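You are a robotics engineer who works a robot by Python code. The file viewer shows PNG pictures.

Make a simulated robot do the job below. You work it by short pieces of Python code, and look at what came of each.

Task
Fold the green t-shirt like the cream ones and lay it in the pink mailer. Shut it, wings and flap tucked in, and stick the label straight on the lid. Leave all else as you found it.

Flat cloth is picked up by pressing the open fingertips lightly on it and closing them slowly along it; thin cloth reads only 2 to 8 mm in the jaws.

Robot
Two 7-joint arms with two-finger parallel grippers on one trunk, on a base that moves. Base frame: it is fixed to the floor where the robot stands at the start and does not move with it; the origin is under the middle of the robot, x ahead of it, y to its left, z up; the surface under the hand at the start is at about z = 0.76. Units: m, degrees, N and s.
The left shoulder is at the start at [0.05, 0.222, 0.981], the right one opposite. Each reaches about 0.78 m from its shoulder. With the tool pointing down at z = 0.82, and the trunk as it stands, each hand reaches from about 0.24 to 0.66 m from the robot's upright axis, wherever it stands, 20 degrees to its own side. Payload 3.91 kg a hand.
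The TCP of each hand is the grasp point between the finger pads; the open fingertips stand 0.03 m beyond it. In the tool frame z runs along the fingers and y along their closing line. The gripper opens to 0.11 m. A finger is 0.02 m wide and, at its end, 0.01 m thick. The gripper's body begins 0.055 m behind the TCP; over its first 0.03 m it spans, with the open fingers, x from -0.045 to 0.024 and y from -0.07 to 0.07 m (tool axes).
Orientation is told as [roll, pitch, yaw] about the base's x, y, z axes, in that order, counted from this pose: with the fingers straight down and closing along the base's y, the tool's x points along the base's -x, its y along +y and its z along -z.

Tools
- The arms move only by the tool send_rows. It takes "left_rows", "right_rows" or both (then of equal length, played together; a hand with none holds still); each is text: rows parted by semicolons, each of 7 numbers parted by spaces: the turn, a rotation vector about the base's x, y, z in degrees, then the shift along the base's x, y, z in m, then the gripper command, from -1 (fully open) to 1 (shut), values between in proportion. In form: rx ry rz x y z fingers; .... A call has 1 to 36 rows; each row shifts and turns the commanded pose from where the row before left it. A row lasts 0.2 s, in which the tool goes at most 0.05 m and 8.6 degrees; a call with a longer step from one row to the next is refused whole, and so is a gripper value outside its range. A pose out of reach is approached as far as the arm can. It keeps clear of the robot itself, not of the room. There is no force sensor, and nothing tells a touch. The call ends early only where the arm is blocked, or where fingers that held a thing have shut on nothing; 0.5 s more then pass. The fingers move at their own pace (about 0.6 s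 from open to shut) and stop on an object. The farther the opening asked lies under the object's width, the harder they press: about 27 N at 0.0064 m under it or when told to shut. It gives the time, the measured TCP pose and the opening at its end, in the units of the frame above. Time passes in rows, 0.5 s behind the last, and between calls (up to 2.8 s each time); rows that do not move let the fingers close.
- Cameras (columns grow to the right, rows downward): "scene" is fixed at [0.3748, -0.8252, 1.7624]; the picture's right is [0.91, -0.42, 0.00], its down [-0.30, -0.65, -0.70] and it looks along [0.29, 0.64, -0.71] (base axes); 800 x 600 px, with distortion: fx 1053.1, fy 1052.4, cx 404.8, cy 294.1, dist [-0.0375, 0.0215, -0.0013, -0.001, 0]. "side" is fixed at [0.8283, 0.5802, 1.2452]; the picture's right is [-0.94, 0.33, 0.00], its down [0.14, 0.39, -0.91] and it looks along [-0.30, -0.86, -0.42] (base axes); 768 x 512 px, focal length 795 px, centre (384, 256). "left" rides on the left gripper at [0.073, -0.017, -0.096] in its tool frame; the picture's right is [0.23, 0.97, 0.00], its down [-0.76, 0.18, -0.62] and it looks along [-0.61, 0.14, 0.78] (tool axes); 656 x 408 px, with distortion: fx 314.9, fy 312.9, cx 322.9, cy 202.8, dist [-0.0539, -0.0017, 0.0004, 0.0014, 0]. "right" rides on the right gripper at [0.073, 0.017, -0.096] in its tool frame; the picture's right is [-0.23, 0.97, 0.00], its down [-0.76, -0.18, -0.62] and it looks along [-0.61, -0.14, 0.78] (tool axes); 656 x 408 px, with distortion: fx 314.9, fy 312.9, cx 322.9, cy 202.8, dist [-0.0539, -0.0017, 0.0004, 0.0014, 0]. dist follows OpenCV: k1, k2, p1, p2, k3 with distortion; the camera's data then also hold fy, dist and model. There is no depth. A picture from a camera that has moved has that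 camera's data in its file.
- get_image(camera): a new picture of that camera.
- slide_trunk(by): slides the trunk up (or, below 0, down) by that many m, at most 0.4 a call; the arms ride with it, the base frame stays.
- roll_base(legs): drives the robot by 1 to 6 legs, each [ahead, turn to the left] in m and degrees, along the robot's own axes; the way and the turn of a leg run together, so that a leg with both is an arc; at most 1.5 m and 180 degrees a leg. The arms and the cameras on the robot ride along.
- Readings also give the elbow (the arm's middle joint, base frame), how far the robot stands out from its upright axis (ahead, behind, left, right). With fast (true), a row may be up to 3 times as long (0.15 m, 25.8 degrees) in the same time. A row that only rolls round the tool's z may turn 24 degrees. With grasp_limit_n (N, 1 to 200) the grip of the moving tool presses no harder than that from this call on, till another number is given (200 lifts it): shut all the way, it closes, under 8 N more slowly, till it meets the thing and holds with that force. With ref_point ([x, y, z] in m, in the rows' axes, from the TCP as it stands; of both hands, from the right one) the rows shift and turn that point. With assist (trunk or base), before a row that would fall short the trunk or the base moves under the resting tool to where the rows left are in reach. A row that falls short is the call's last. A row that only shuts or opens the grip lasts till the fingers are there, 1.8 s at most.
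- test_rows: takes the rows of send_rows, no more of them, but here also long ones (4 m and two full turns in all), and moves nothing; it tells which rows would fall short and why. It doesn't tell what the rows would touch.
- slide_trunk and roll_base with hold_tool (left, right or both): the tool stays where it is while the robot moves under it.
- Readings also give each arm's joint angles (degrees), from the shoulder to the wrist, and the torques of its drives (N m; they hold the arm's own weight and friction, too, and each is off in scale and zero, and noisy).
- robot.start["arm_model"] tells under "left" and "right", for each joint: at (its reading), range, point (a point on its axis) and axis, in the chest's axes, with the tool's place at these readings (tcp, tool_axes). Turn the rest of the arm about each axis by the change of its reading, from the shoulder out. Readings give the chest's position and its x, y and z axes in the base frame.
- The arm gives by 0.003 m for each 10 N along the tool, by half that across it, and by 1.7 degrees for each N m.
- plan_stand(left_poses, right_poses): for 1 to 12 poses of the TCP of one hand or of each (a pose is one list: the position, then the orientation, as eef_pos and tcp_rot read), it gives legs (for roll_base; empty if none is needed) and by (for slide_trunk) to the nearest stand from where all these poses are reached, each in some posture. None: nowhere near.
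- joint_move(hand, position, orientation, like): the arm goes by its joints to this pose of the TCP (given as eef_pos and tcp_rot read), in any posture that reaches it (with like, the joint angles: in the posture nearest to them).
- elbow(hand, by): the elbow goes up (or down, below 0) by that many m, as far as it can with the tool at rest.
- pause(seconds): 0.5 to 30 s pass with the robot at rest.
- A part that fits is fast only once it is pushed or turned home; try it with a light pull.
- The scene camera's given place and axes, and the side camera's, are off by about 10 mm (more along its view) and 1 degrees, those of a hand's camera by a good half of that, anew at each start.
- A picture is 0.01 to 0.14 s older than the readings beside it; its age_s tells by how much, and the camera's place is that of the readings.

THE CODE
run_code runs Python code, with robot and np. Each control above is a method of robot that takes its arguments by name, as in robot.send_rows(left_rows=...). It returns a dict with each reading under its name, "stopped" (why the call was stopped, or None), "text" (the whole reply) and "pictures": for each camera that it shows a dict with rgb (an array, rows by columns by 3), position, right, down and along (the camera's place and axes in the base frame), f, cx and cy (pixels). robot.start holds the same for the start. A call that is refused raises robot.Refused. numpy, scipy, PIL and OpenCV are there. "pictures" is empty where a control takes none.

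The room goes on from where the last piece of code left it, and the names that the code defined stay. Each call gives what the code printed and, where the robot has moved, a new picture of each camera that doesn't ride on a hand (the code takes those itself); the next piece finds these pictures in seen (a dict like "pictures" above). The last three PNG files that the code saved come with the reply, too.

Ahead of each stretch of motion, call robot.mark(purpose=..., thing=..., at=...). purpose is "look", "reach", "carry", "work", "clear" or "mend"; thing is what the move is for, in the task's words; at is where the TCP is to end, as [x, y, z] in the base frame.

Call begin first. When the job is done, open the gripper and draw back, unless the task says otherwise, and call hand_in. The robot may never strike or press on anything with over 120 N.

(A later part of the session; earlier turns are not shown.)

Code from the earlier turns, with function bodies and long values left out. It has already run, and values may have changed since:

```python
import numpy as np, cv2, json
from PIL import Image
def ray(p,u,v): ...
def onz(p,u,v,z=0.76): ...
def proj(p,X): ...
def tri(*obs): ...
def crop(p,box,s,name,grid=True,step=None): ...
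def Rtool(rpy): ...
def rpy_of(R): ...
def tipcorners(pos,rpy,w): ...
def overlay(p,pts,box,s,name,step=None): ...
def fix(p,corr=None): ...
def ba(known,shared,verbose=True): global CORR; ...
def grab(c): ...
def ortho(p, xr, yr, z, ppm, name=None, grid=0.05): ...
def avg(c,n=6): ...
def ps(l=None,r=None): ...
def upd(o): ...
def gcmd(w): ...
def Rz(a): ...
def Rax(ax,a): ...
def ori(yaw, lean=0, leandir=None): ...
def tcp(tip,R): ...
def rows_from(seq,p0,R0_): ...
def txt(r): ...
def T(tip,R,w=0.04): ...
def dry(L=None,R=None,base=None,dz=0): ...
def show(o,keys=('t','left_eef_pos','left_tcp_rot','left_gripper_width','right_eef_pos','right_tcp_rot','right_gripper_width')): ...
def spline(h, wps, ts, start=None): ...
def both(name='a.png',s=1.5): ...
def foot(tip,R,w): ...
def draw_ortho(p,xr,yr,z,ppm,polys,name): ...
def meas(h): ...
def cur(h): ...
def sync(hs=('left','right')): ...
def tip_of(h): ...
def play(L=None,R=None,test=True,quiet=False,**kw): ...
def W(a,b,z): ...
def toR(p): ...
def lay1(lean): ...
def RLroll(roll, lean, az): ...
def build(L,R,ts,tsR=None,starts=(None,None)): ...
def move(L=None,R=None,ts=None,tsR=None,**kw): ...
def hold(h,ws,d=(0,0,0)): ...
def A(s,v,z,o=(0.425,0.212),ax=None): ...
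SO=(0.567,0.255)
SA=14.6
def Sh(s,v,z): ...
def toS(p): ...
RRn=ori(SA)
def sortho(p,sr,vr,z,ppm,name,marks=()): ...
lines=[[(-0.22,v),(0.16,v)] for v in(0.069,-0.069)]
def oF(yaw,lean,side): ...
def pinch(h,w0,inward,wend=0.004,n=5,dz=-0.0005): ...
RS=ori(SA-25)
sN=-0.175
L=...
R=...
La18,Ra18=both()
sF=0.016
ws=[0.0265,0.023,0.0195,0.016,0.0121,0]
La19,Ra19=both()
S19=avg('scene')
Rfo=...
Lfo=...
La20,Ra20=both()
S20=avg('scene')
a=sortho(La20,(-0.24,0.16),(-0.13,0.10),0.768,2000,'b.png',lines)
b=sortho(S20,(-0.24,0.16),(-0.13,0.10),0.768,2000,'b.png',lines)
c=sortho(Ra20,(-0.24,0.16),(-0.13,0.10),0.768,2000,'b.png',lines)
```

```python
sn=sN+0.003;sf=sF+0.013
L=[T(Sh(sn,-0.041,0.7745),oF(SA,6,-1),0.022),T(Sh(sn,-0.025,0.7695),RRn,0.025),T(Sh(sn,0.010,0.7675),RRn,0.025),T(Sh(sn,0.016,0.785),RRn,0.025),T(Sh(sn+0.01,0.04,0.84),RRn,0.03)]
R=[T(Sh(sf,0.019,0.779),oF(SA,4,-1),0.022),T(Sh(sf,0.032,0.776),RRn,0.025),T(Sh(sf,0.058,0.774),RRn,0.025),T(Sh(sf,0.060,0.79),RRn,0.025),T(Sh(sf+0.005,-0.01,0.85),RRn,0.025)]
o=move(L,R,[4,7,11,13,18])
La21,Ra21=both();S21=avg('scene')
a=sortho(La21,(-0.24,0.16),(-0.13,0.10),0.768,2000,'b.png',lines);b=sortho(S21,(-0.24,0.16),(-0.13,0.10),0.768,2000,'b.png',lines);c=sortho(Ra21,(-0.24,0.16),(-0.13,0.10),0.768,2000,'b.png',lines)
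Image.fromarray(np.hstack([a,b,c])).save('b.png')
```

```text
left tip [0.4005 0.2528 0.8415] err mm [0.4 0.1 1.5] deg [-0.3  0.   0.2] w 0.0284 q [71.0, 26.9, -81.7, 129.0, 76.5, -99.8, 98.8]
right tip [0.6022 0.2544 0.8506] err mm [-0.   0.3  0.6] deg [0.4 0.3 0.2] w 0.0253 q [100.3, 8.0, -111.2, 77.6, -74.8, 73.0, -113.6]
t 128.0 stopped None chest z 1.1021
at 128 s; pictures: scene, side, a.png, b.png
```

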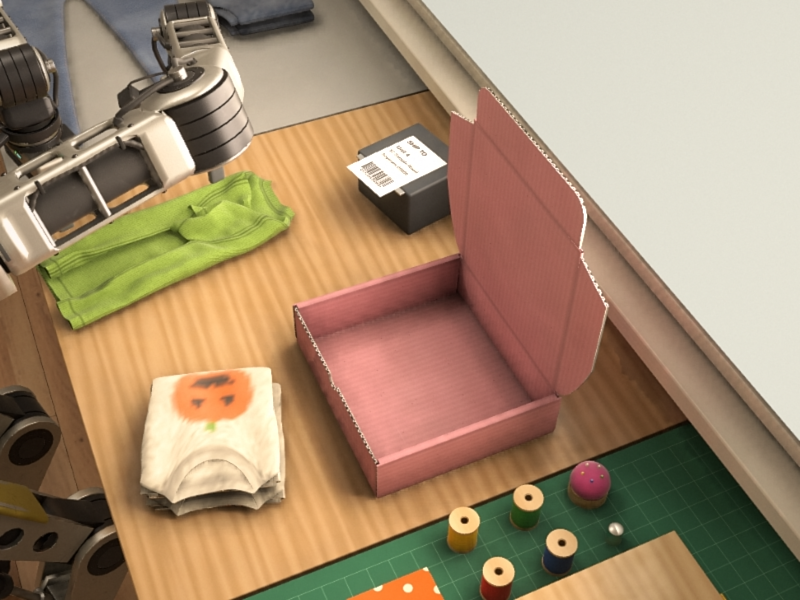

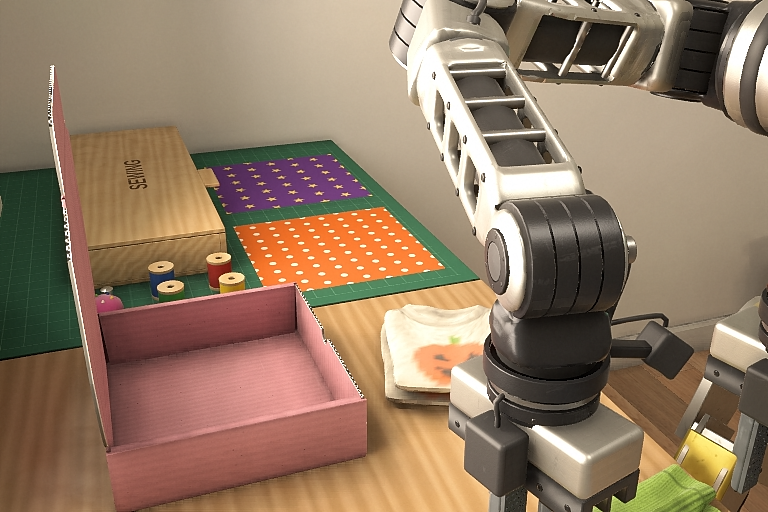

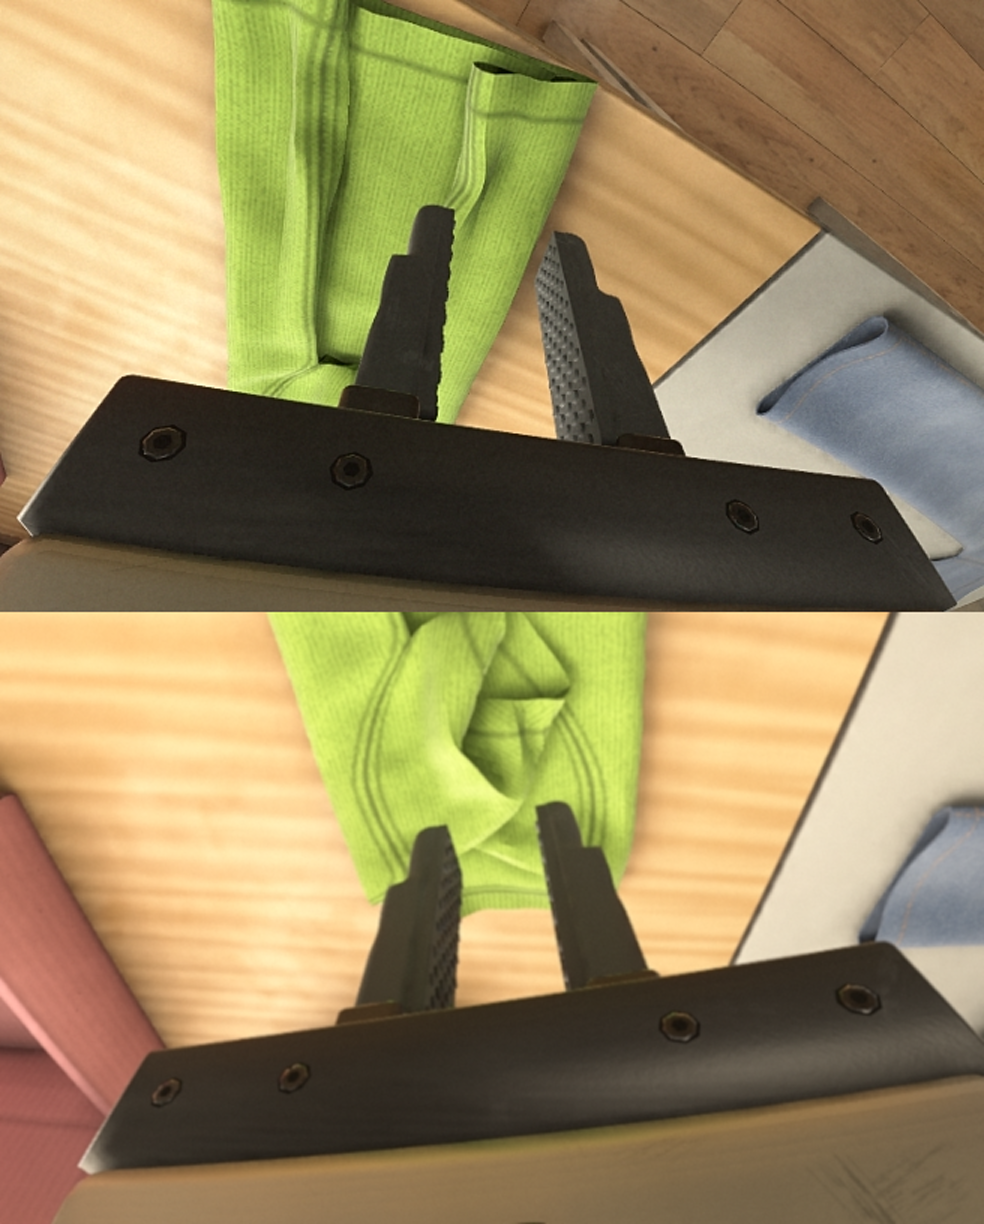

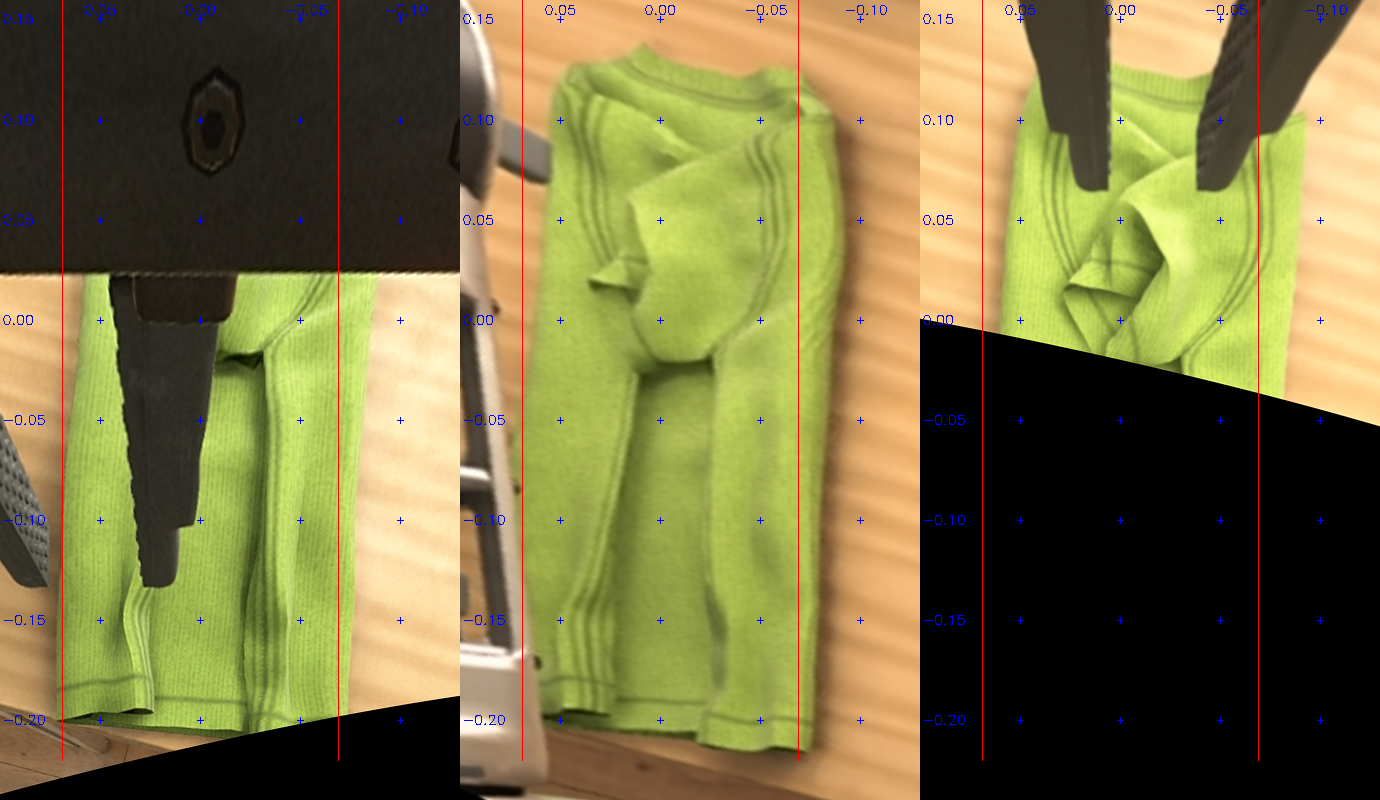

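```python
RY=ori(SA-93)
R=[T(Sh(0.028,-0.062,0.80),ori(SA-85),0.03),T(Sh(0.024,-0.062,0.7725),RY,0.03),T(Sh(0.022,-0.01,0.7712),RY,0.03),T(Sh(0.020,0.045,0.7712),RY,0.03),T(Sh(0.022,0.048,0.79),RY,0.03),T(Sh(0.06,-0.05,0.84),ori(SA-135),0.03),T(Sh(0.085,-0.15,0.86),ori(SA-183),0.028)]
dry(None,R)
robot.mark(purpose='work',thing='green t-shirt (smooth right sleeve)',at=R[3][0].tolist())
a,b=build(None,R[:5],[13,16,20,24,26]);print(len(b));o=play(None,b)
Lw=[T(Sh(-0.09,0.12,0.845),RRn,0.028),T(Sh(0.09,0.075,0.83),ori(SA-3,5,SA-93),0.028)]
o=move(Lw,R[5:],[7,15],[7,14])
La22,Ra22=both();S22=avg('scene')
a=sortho(La22,(-0.24,0.16),(-0.13,0.10),0.768,2000,'b.png',lines);b=sortho(S22,(-0.24,0.16),(-0.13,0.10),0.768,2000,'b.png',lines);c=sortho(Ra22,(-0.24,0.16),(-0.13,0.10),0.768,2000,'b.png',lines)
Image.fromarray(np.hstack([a,b,c])).save('b.png')
```

```text
every row is in reach
26
right tip [0.5764 0.3076 0.7905] err mm [0.1 0.6 0.5] deg [-0.1 -0.2 -0.2] w 0.0282 q [96.3, -5.3, -118.9, 67.4, -71.8, 65.8, -18.5]
t 133.7 stopped None chest z 1.1004
left tip [0.6355 0.3507 0.8305] err mm [0.3 0.6 0.5] deg [-0.3  0.   0.3] w 0.0284 q [76.4, 20.1, -76.8, 70.1, 79.0, -89.8, 44.4]
right tip [0.6882 0.1317 0.8608] err mm [1.1 0.6 0.8] deg [-0.4  0.  -0.1] w 0.0282 q [109.4, 21.1, -126.7, 76.9, -63.9, 67.7, 48.8]
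t 137.4 stopped None chest z 1.1007
at 137 s; pictures: scene, side, a.png, b.png
```

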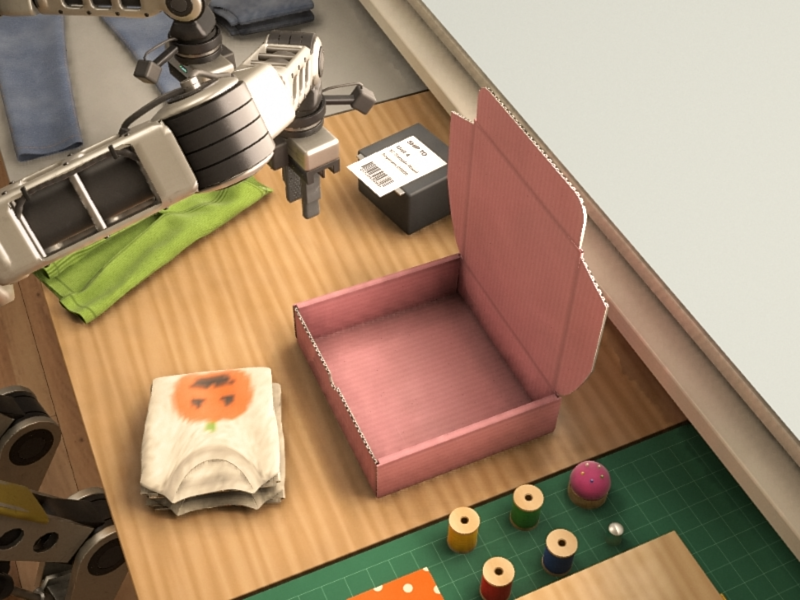

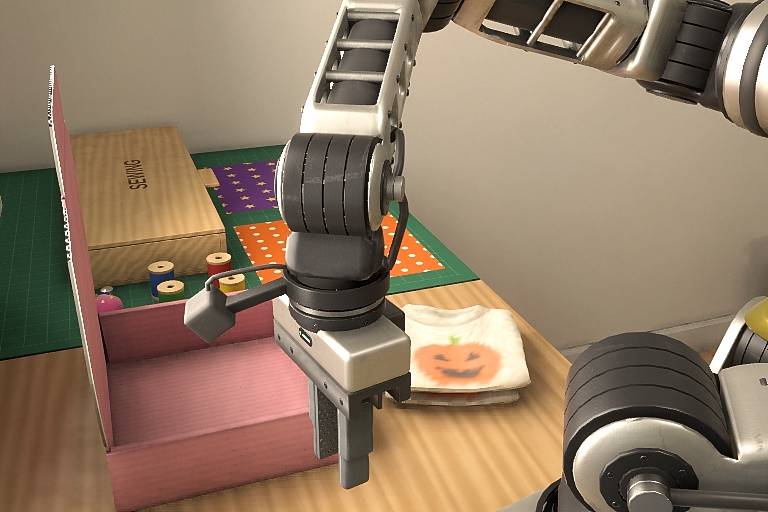

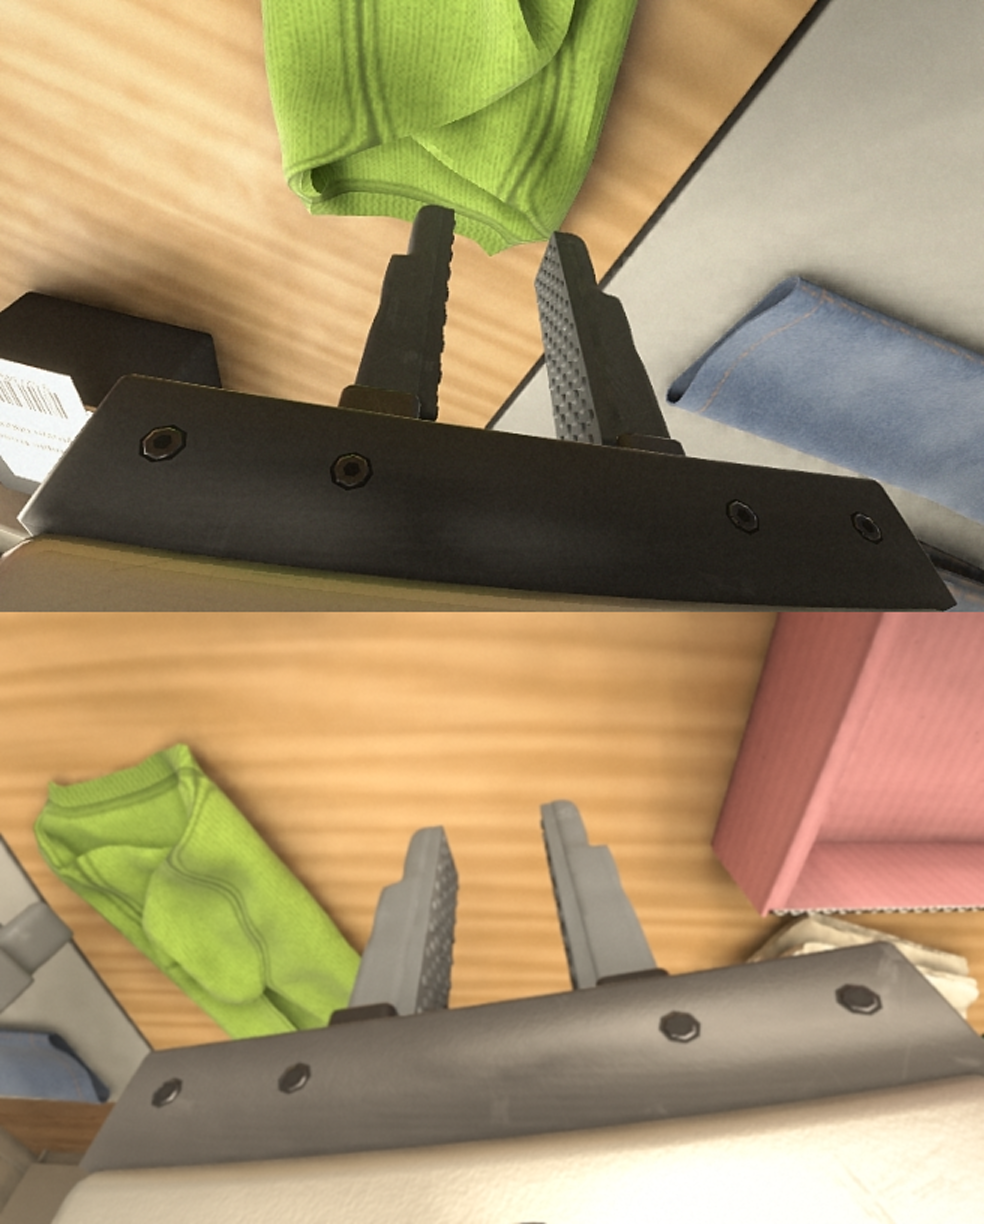

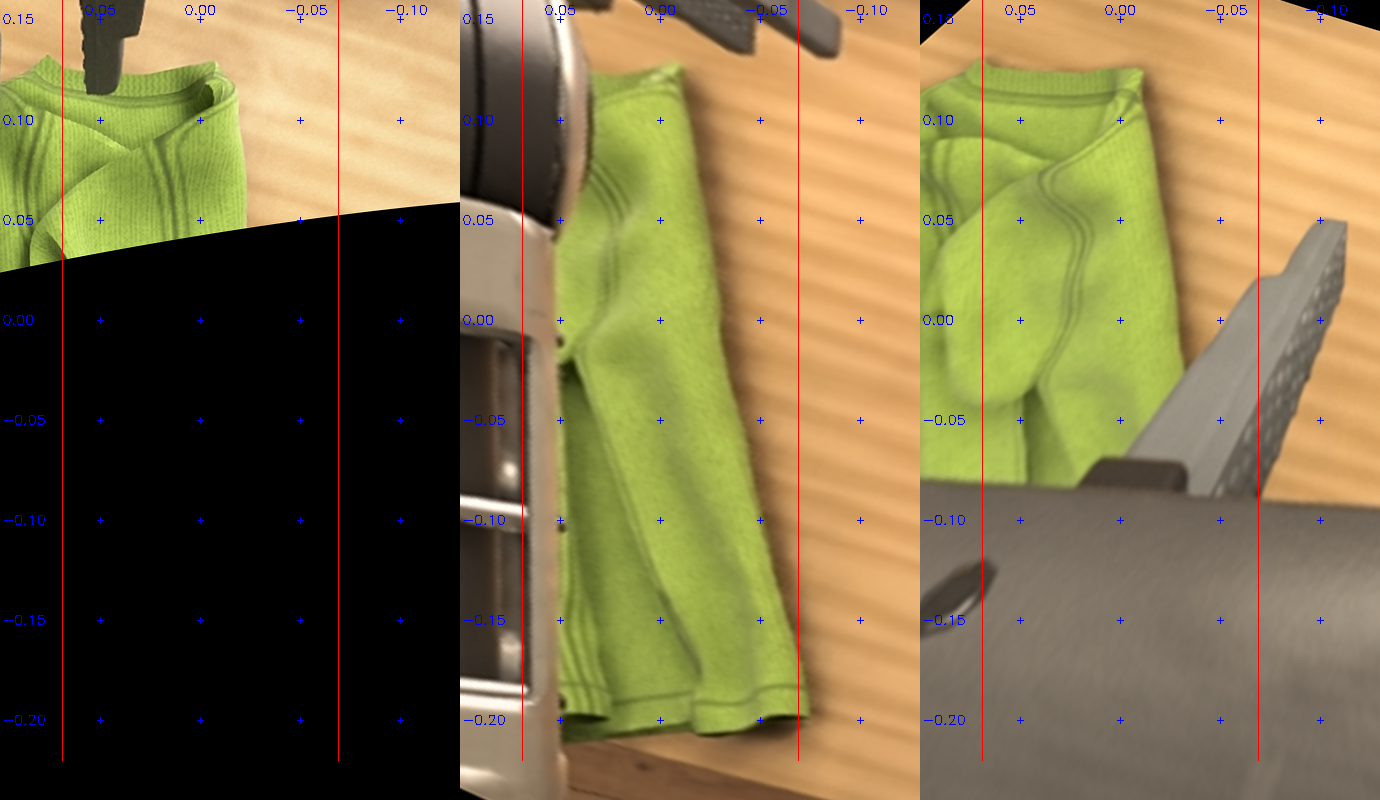

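```python
SOold,SAold=SO,SA
SO=tuple(Sh(0,0.04,0)[:2]);SA=SA+10.5;print(SO,SA)
La22,Ra22=avg('left'),avg('right')
a=sortho(La22,(-0.23,0.16),(-0.10,0.10),0.770,2400,'b.png',lines);b=sortho(S22,(-0.23,0.16),(-0.10,0.10),0.770,2400,'b.png',lines);c=sortho(Ra22,(-0.23,0.16),(-0.10,0.10),0.770,2400,'b.png',lines)
Image.fromarray(np.hstack([a,b,c])).save('b.png');crop(La22,(160,0,440,190),4.5,'a.png');crop(Ra22,(10,70,260,300),4.5,'c.png')
```

```text
(np.float64(0.5569172256702754), np.float64(0.29370836681927887)) 25.1
at 137 s; pictures: b.png, a.png, c.png
```

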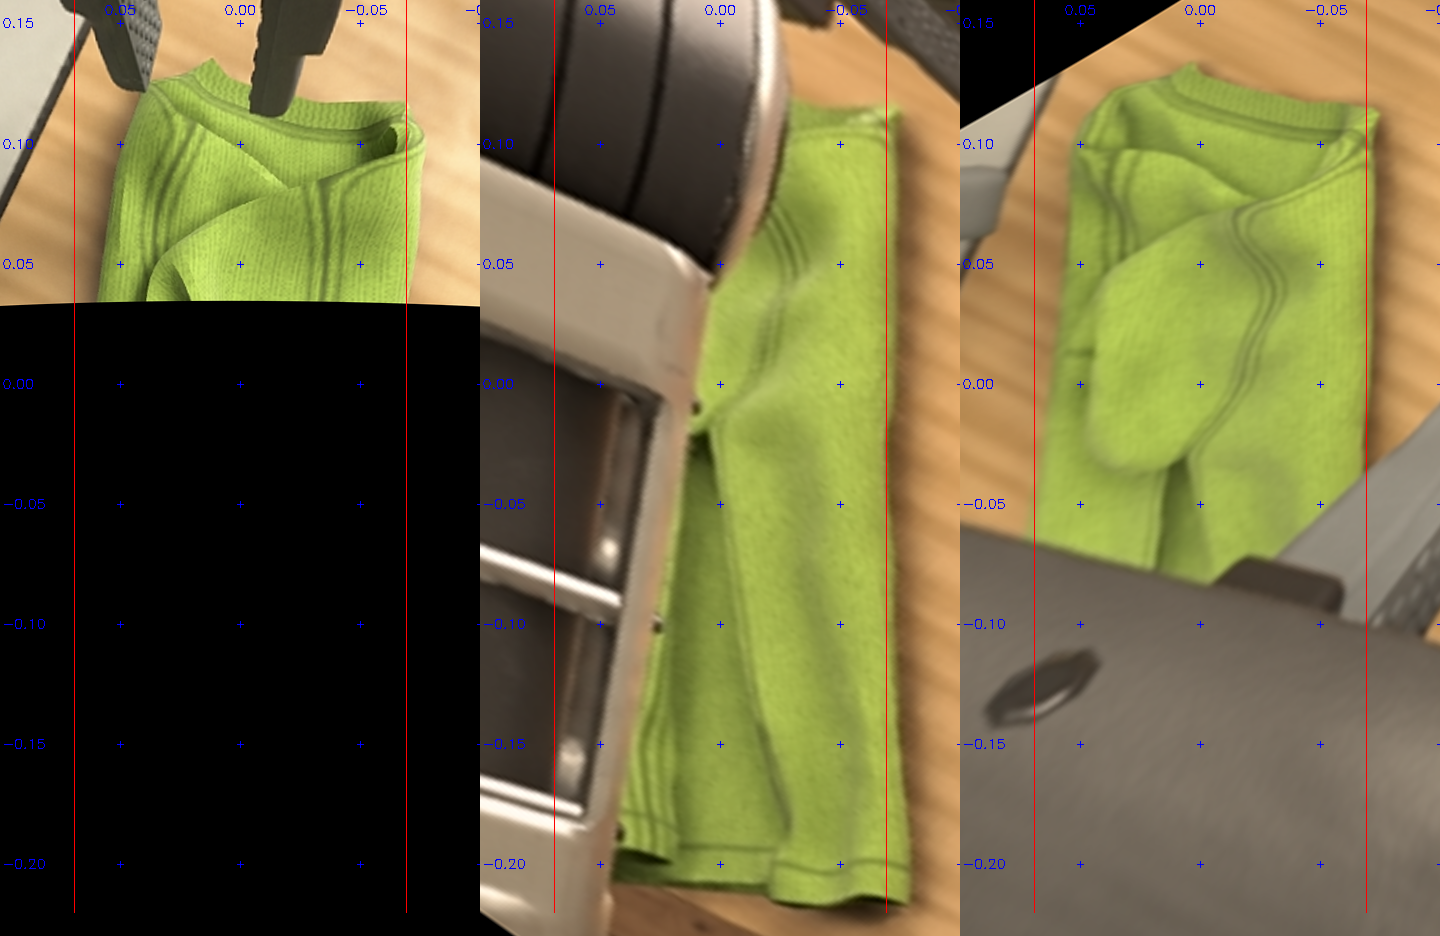

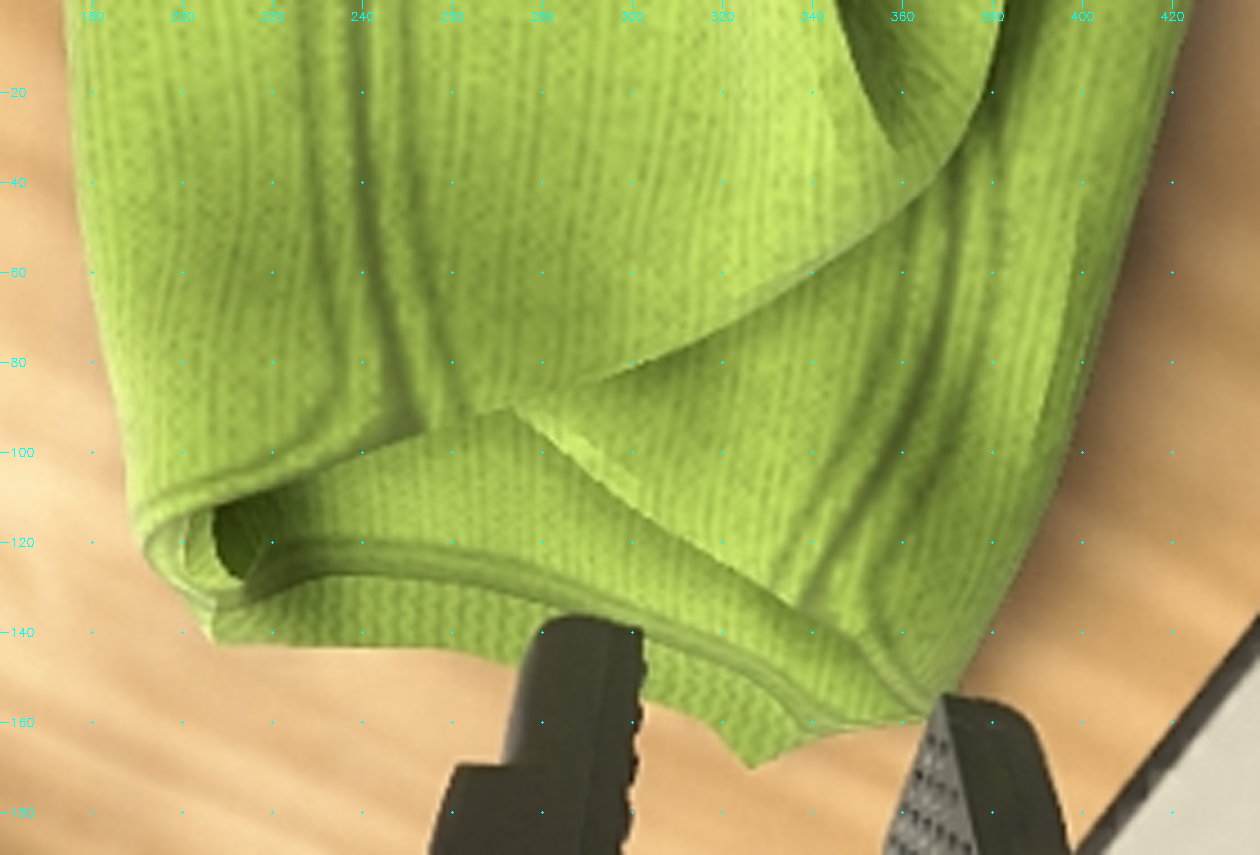

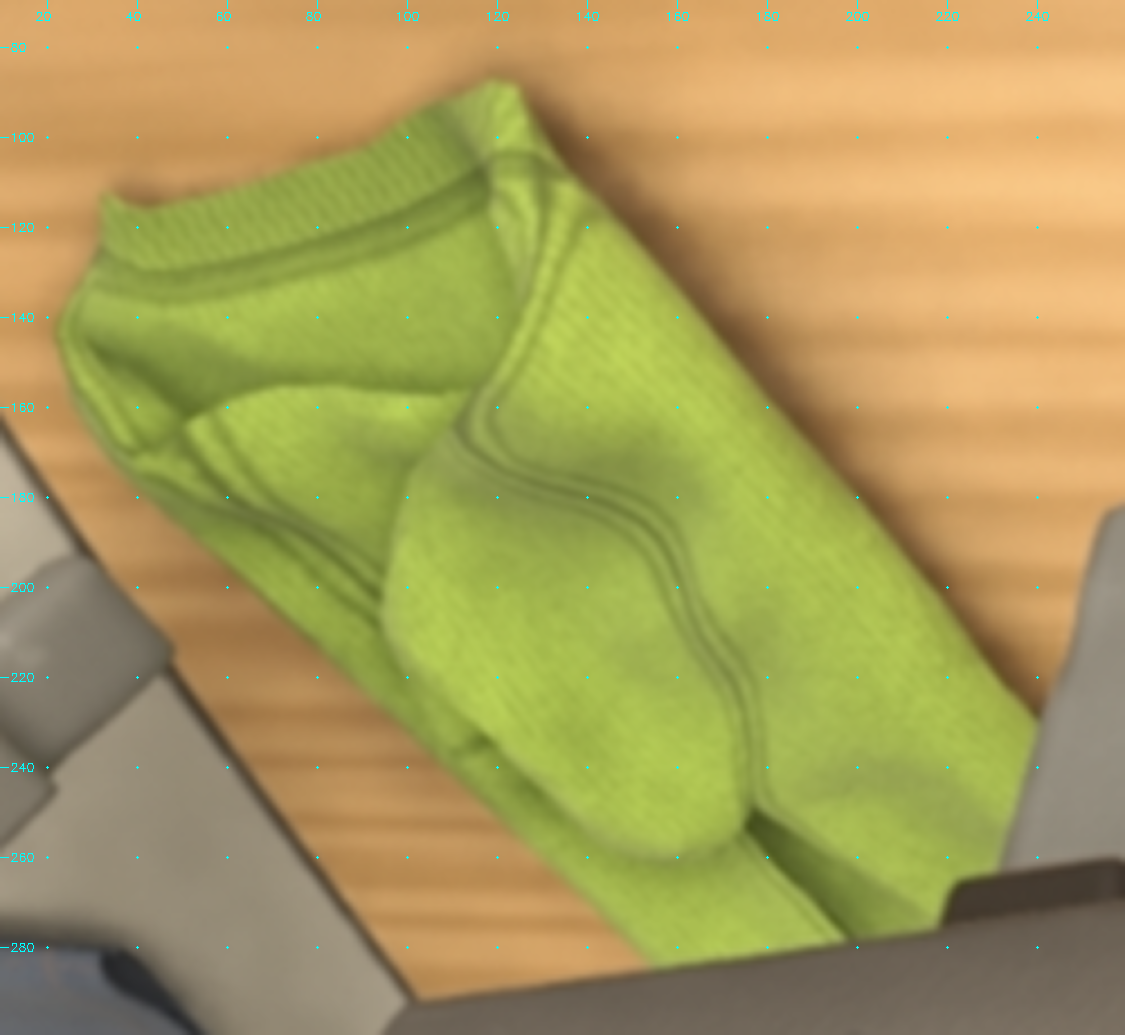

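```python
yL=SA-10;inL=Rz(yL)@np.array([0,-1.,0])
RLp=ori(yL,5,yL-90)
pL=Sh(0.092,0.038,0.7605)
robot.mark(purpose='reach',thing='green t-shirt left shoulder',at=tcp(pL,RLp).tolist())
o=move([T(pL+[0,0,0.022]-inL*0.002,RLp,0.028),T(pL,RLp,0.028)],None,[4,8])
La23=avg('left');crop(La23,(200,40,460,280),4,'a.png')
```

```text
left tip [0.6244 0.3671 0.7626] err mm [0.3 0.1 2.1] deg [-0.4 -0.1 -0. ] w 0.0282 q [70.0, 22.6, -79.8, 69.9, 75.8, -82.0, 45.3]
t 139.4 stopped None chest z 1.1019
at 139 s; pictures: scene, side, a.png
```

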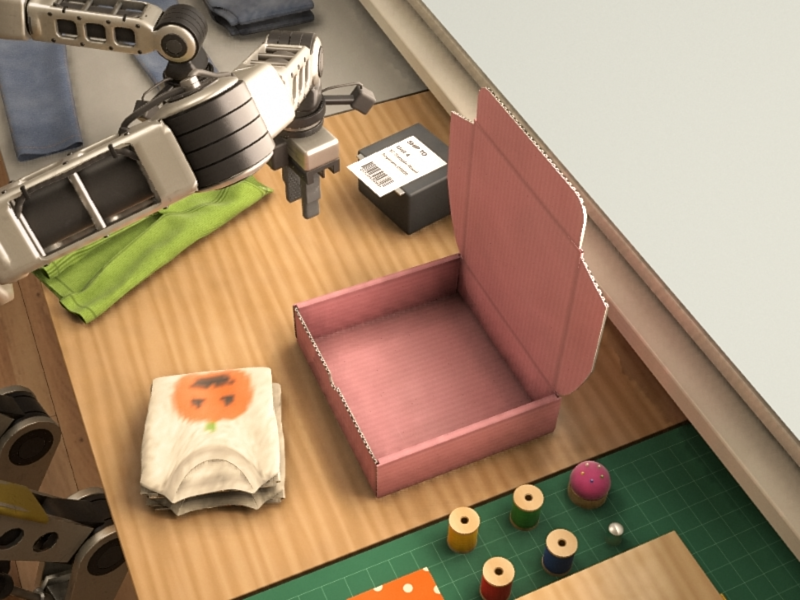

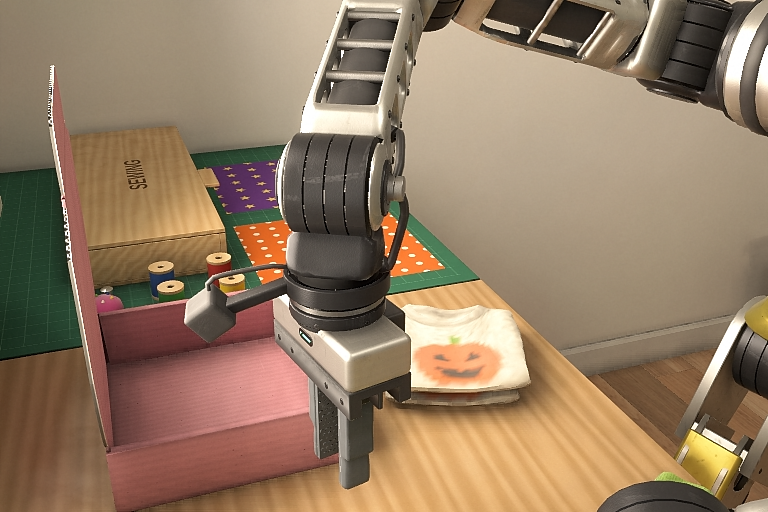

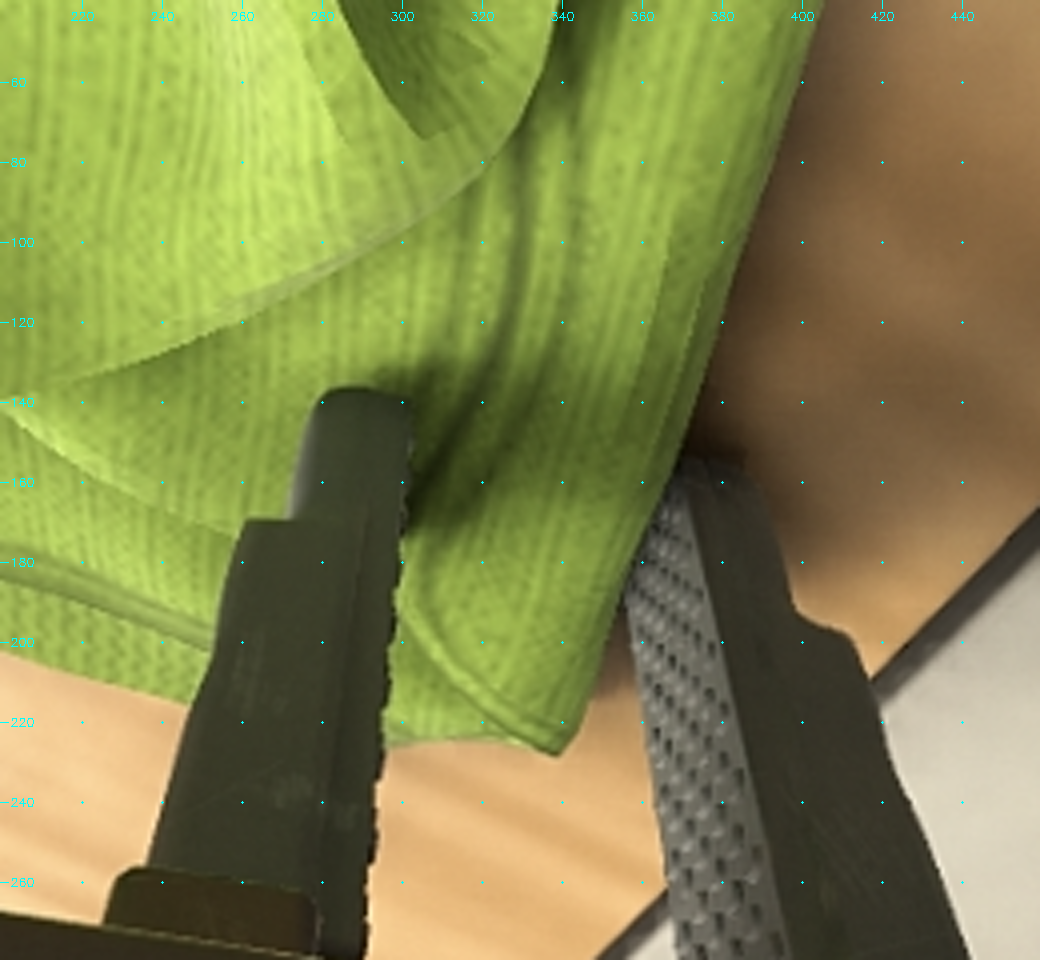

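```python
def pinch2(h,w0,inward,wend=0.006,dz=-0.0015,step=0.004,wait=1):
    p,R=cur(h);out=[];n=int(np.ceil((w0-0.0125)/step))
    for w in np.linspace(w0,0.0125,n+1)[1:]:
        q=p+np.array(inward)*(w0-w)/2+[0,0,dz];out+=[(q,R,w)]*(1+wait)
    q=p+np.array(inward)*(w0-wend)/2+[0,0,dz]
    return out+[(q,R,0)]*3
o=play(pinch2('left',0.028,inL),None,test=False)
La23=avg('left');crop(La23,(200,40,460,280),4,'a.png')
```

```text
left tip [0.6281 0.3574 0.7634] err mm [1.1 0.9 4.4] deg [-0.1 -0.   0.1] w 0.0061 q [70.2, 20.8, -79.8, 68.7, 75.3, -82.3, 46.1]
t 141.6 stopped None chest z 1.1018
at 142 s; pictures: scene, side, a.png
```

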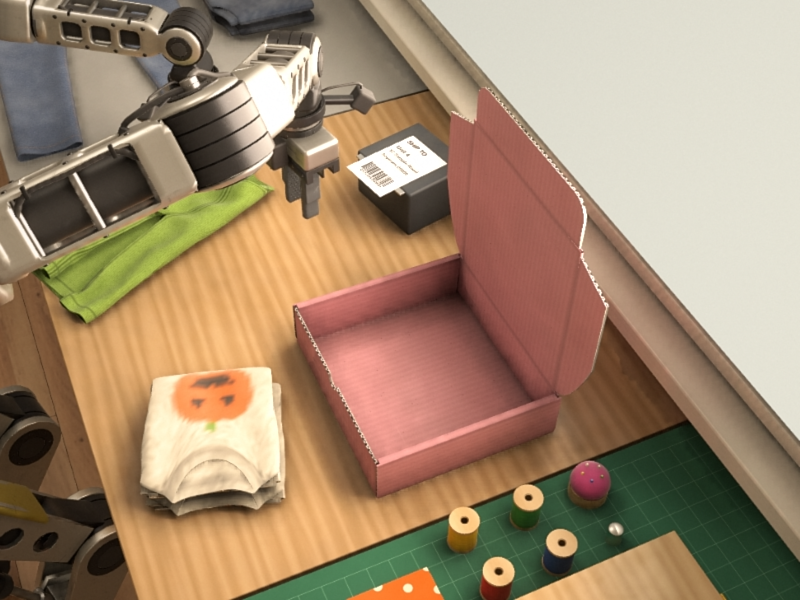

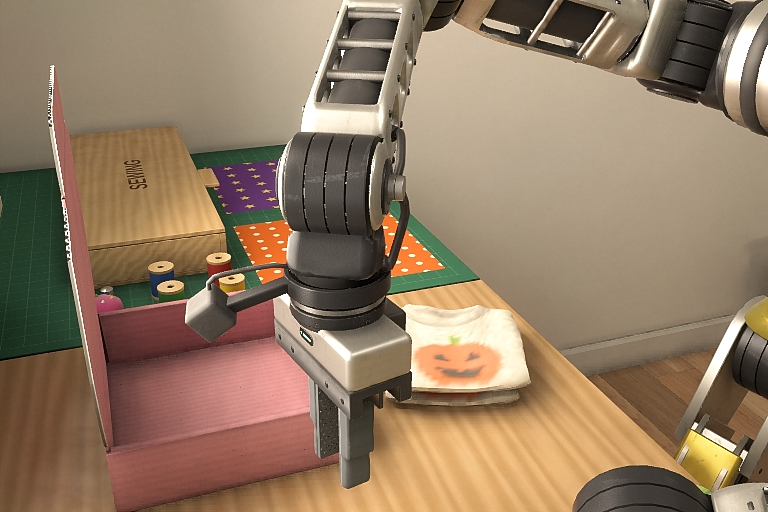

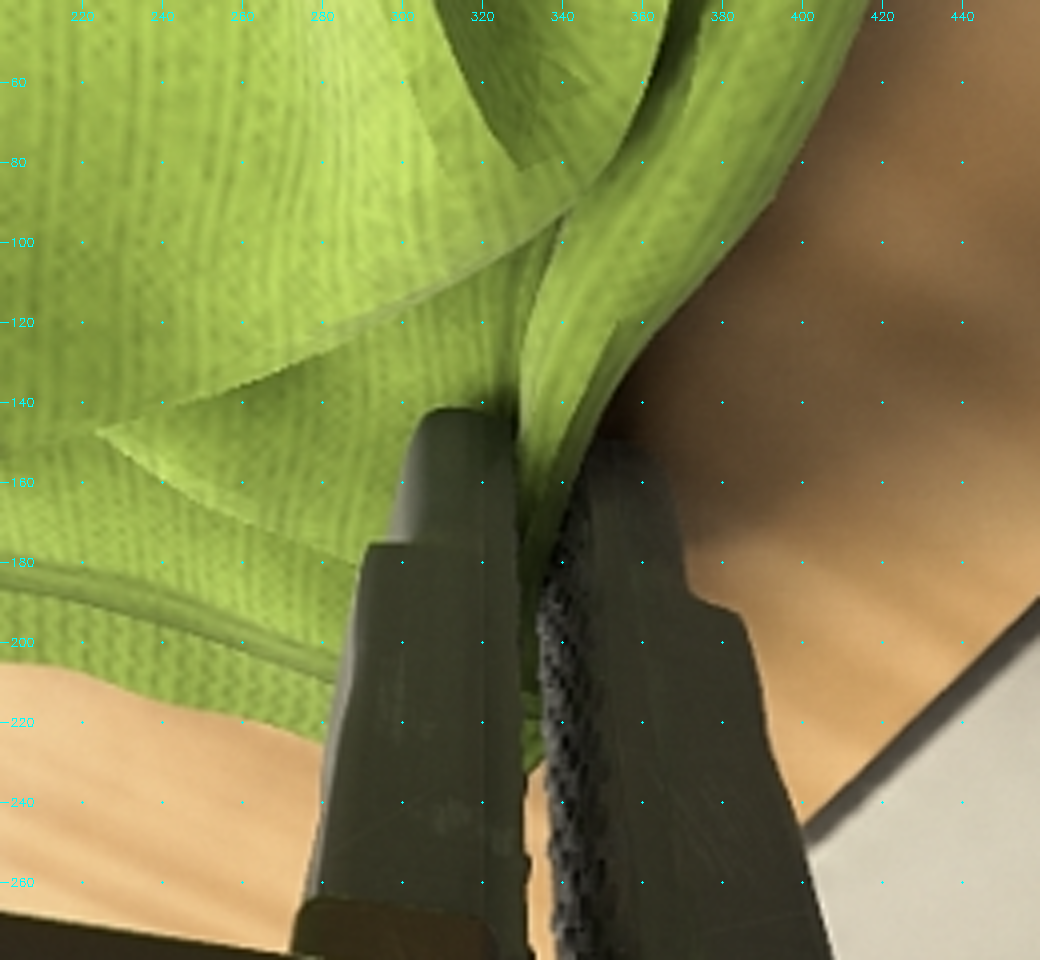

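```python
tL=tip_of('left');tL[2]=0.7725
RRd=ori(SA-180-8,12,SA+82)
robot.mark(purpose='mend',thing='green t-shirt right fold (rolled in too far)',at=tcp(Sh(0.058,-0.077,0.769),RRd).tolist())
L=[T(tL+[0,0,-0.003],ori(yL,25,yL-90),0),T(tL,ori(yL,50,yL-90),0)]
R=[T(Sh(0.05,-0.11,0.835),RRd,0.01),T(Sh(0.063,-0.04,0.80),RRd,0.006),T(Sh(0.063,-0.036,0.7688),RRd,0.006),T(Sh(0.057,-0.077,0.7682),RRd,0.006)]
o=move(L,R,[4,9],[6,11,15,22])
La24,Ra24=both();S24=avg('scene')
a=sortho(La24,(-0.23,0.16),(-0.12,0.08),0.770,2400,'b.png',lines);b=sortho(S24,(-0.23,0.16),(-0.12,0.08),0.770,2400,'b.png',lines);c=sortho(Ra24,(-0.23,0.16),(-0.12,0.08),0.770,2400,'b.png',lines)
Image.fromarray(np.hstack([a,b,c])).save('b.png')
```

```text
left tip [0.6289 0.3575 0.7732] err mm [0.8 0.2 0.6] deg [-0.4  0.2  0.1] w 0.0049 q [51.7, 31.3, -55.8, 63.6, 105.5, -69.5, 12.0]
right tip [0.6422 0.2486 0.7693] err mm [1.1 0.5 1.2] deg [-0.2  0.2 -0.1] w 0.0063 q [93.7, 10.3, -121.3, 69.0, -65.3, 54.0, 47.9]
t 146.3 stopped None chest z 1.1018
at 146 s; pictures: scene, side, a.png, b.png
```

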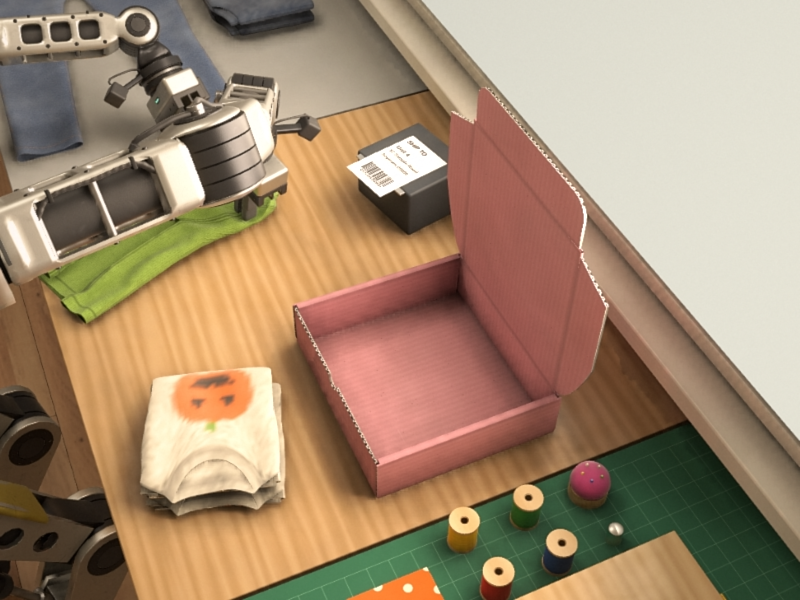

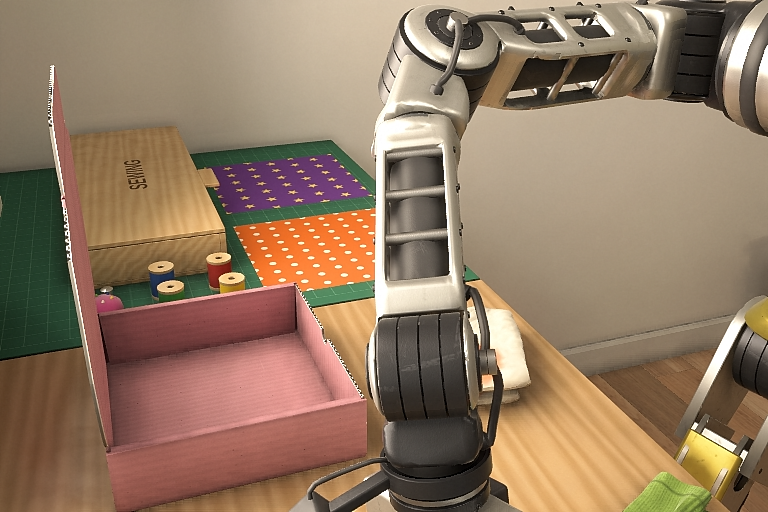

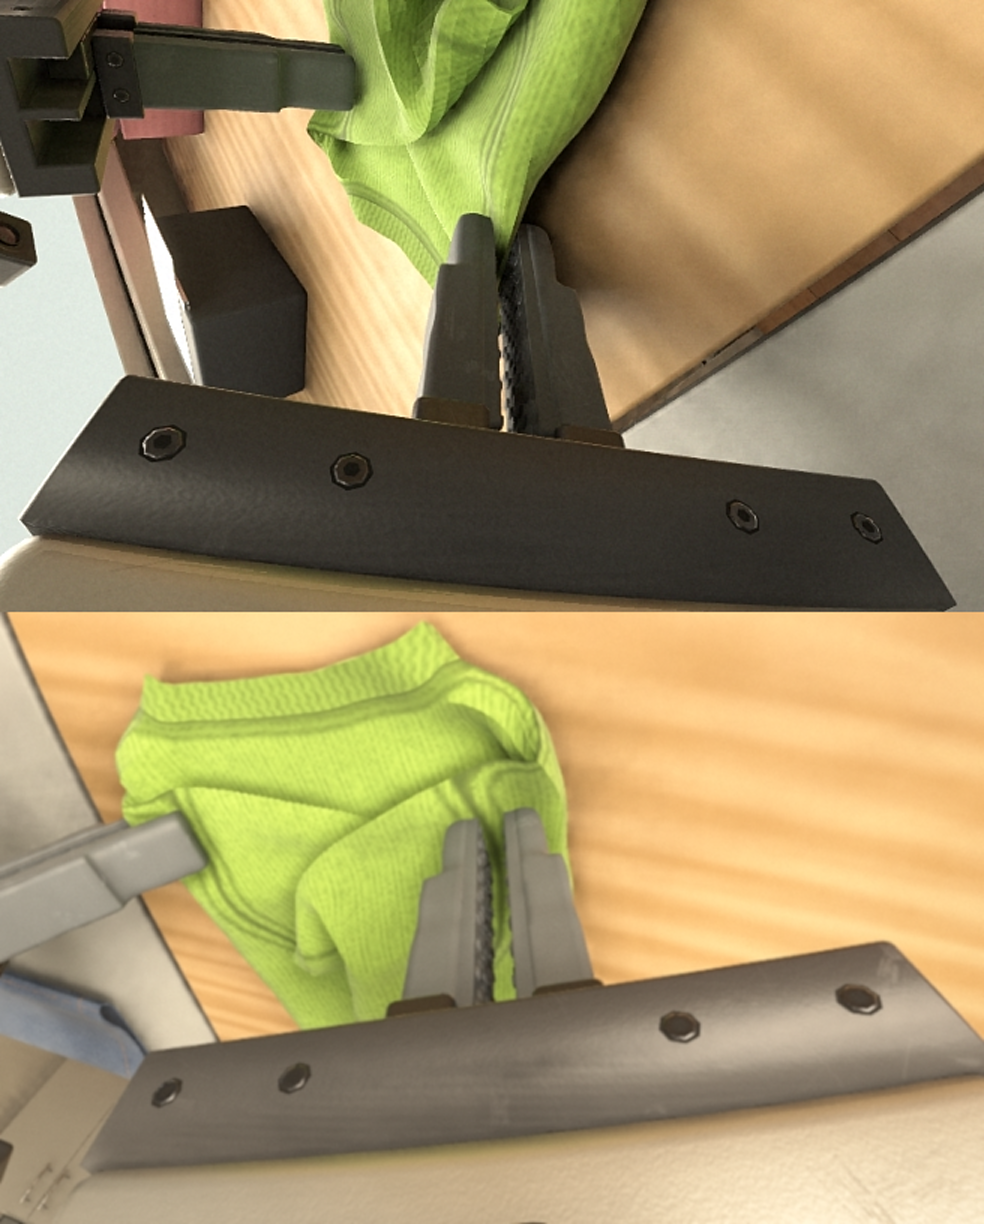

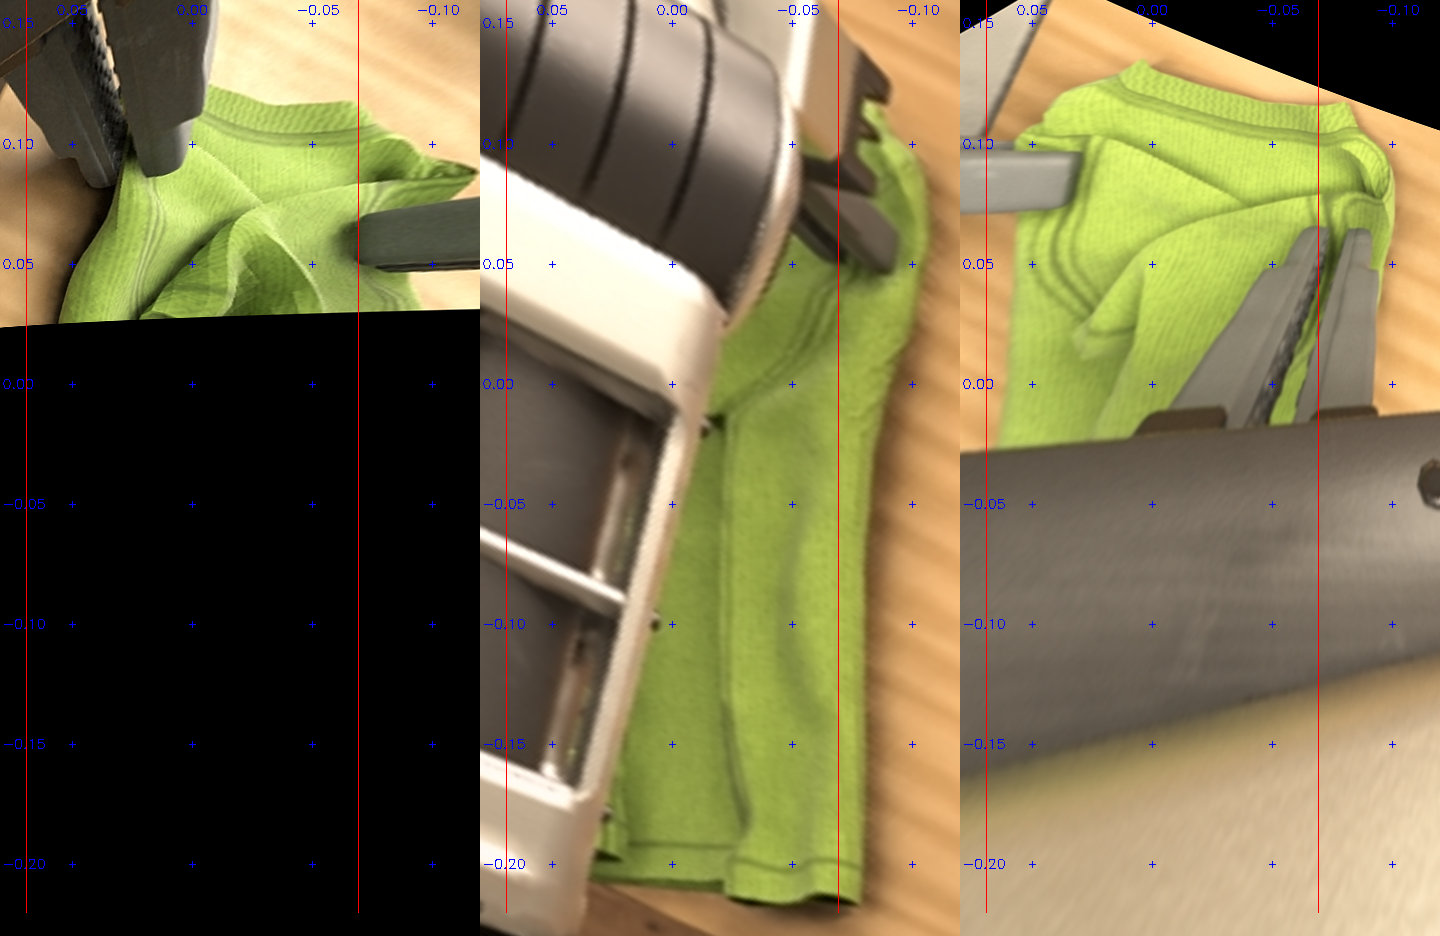

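```python
yR=SA-8;inR=Rz(yR)@np.array([0,1.,0])
RRp=ori(yR-180,5,yR+90)
pR=Sh(0.071,-0.0925,0.7605)
robot.mark(purpose='reach',thing='green t-shirt right shoulder',at=tcp(pR,RRp).tolist())
o=move(None,[T(Sh(0.058,-0.079,0.787),RRd,0.01),T(pR+[0,0,0.028]-inR*0.003,RRp,0.028),T(pR+[0,0,0.012]-inR*0.003,RRp,0.028),T(pR,RRp,0.028)],[2,5,7,10])
Ra25=avg('right');crop(Ra25,(200,0,460,240),4,'a.png')
```

```text
right tip [0.6618 0.2403 0.7628] err mm [1.3 0.2 2.3] deg [-0.1 -0.  -0.1] w 0.0275 q [93.4, 5.2, -124.4, 61.1, -64.9, 59.0, 46.5]
t 148.6 stopped None chest z 1.1015
at 149 s; pictures: scene, side, a.png
```

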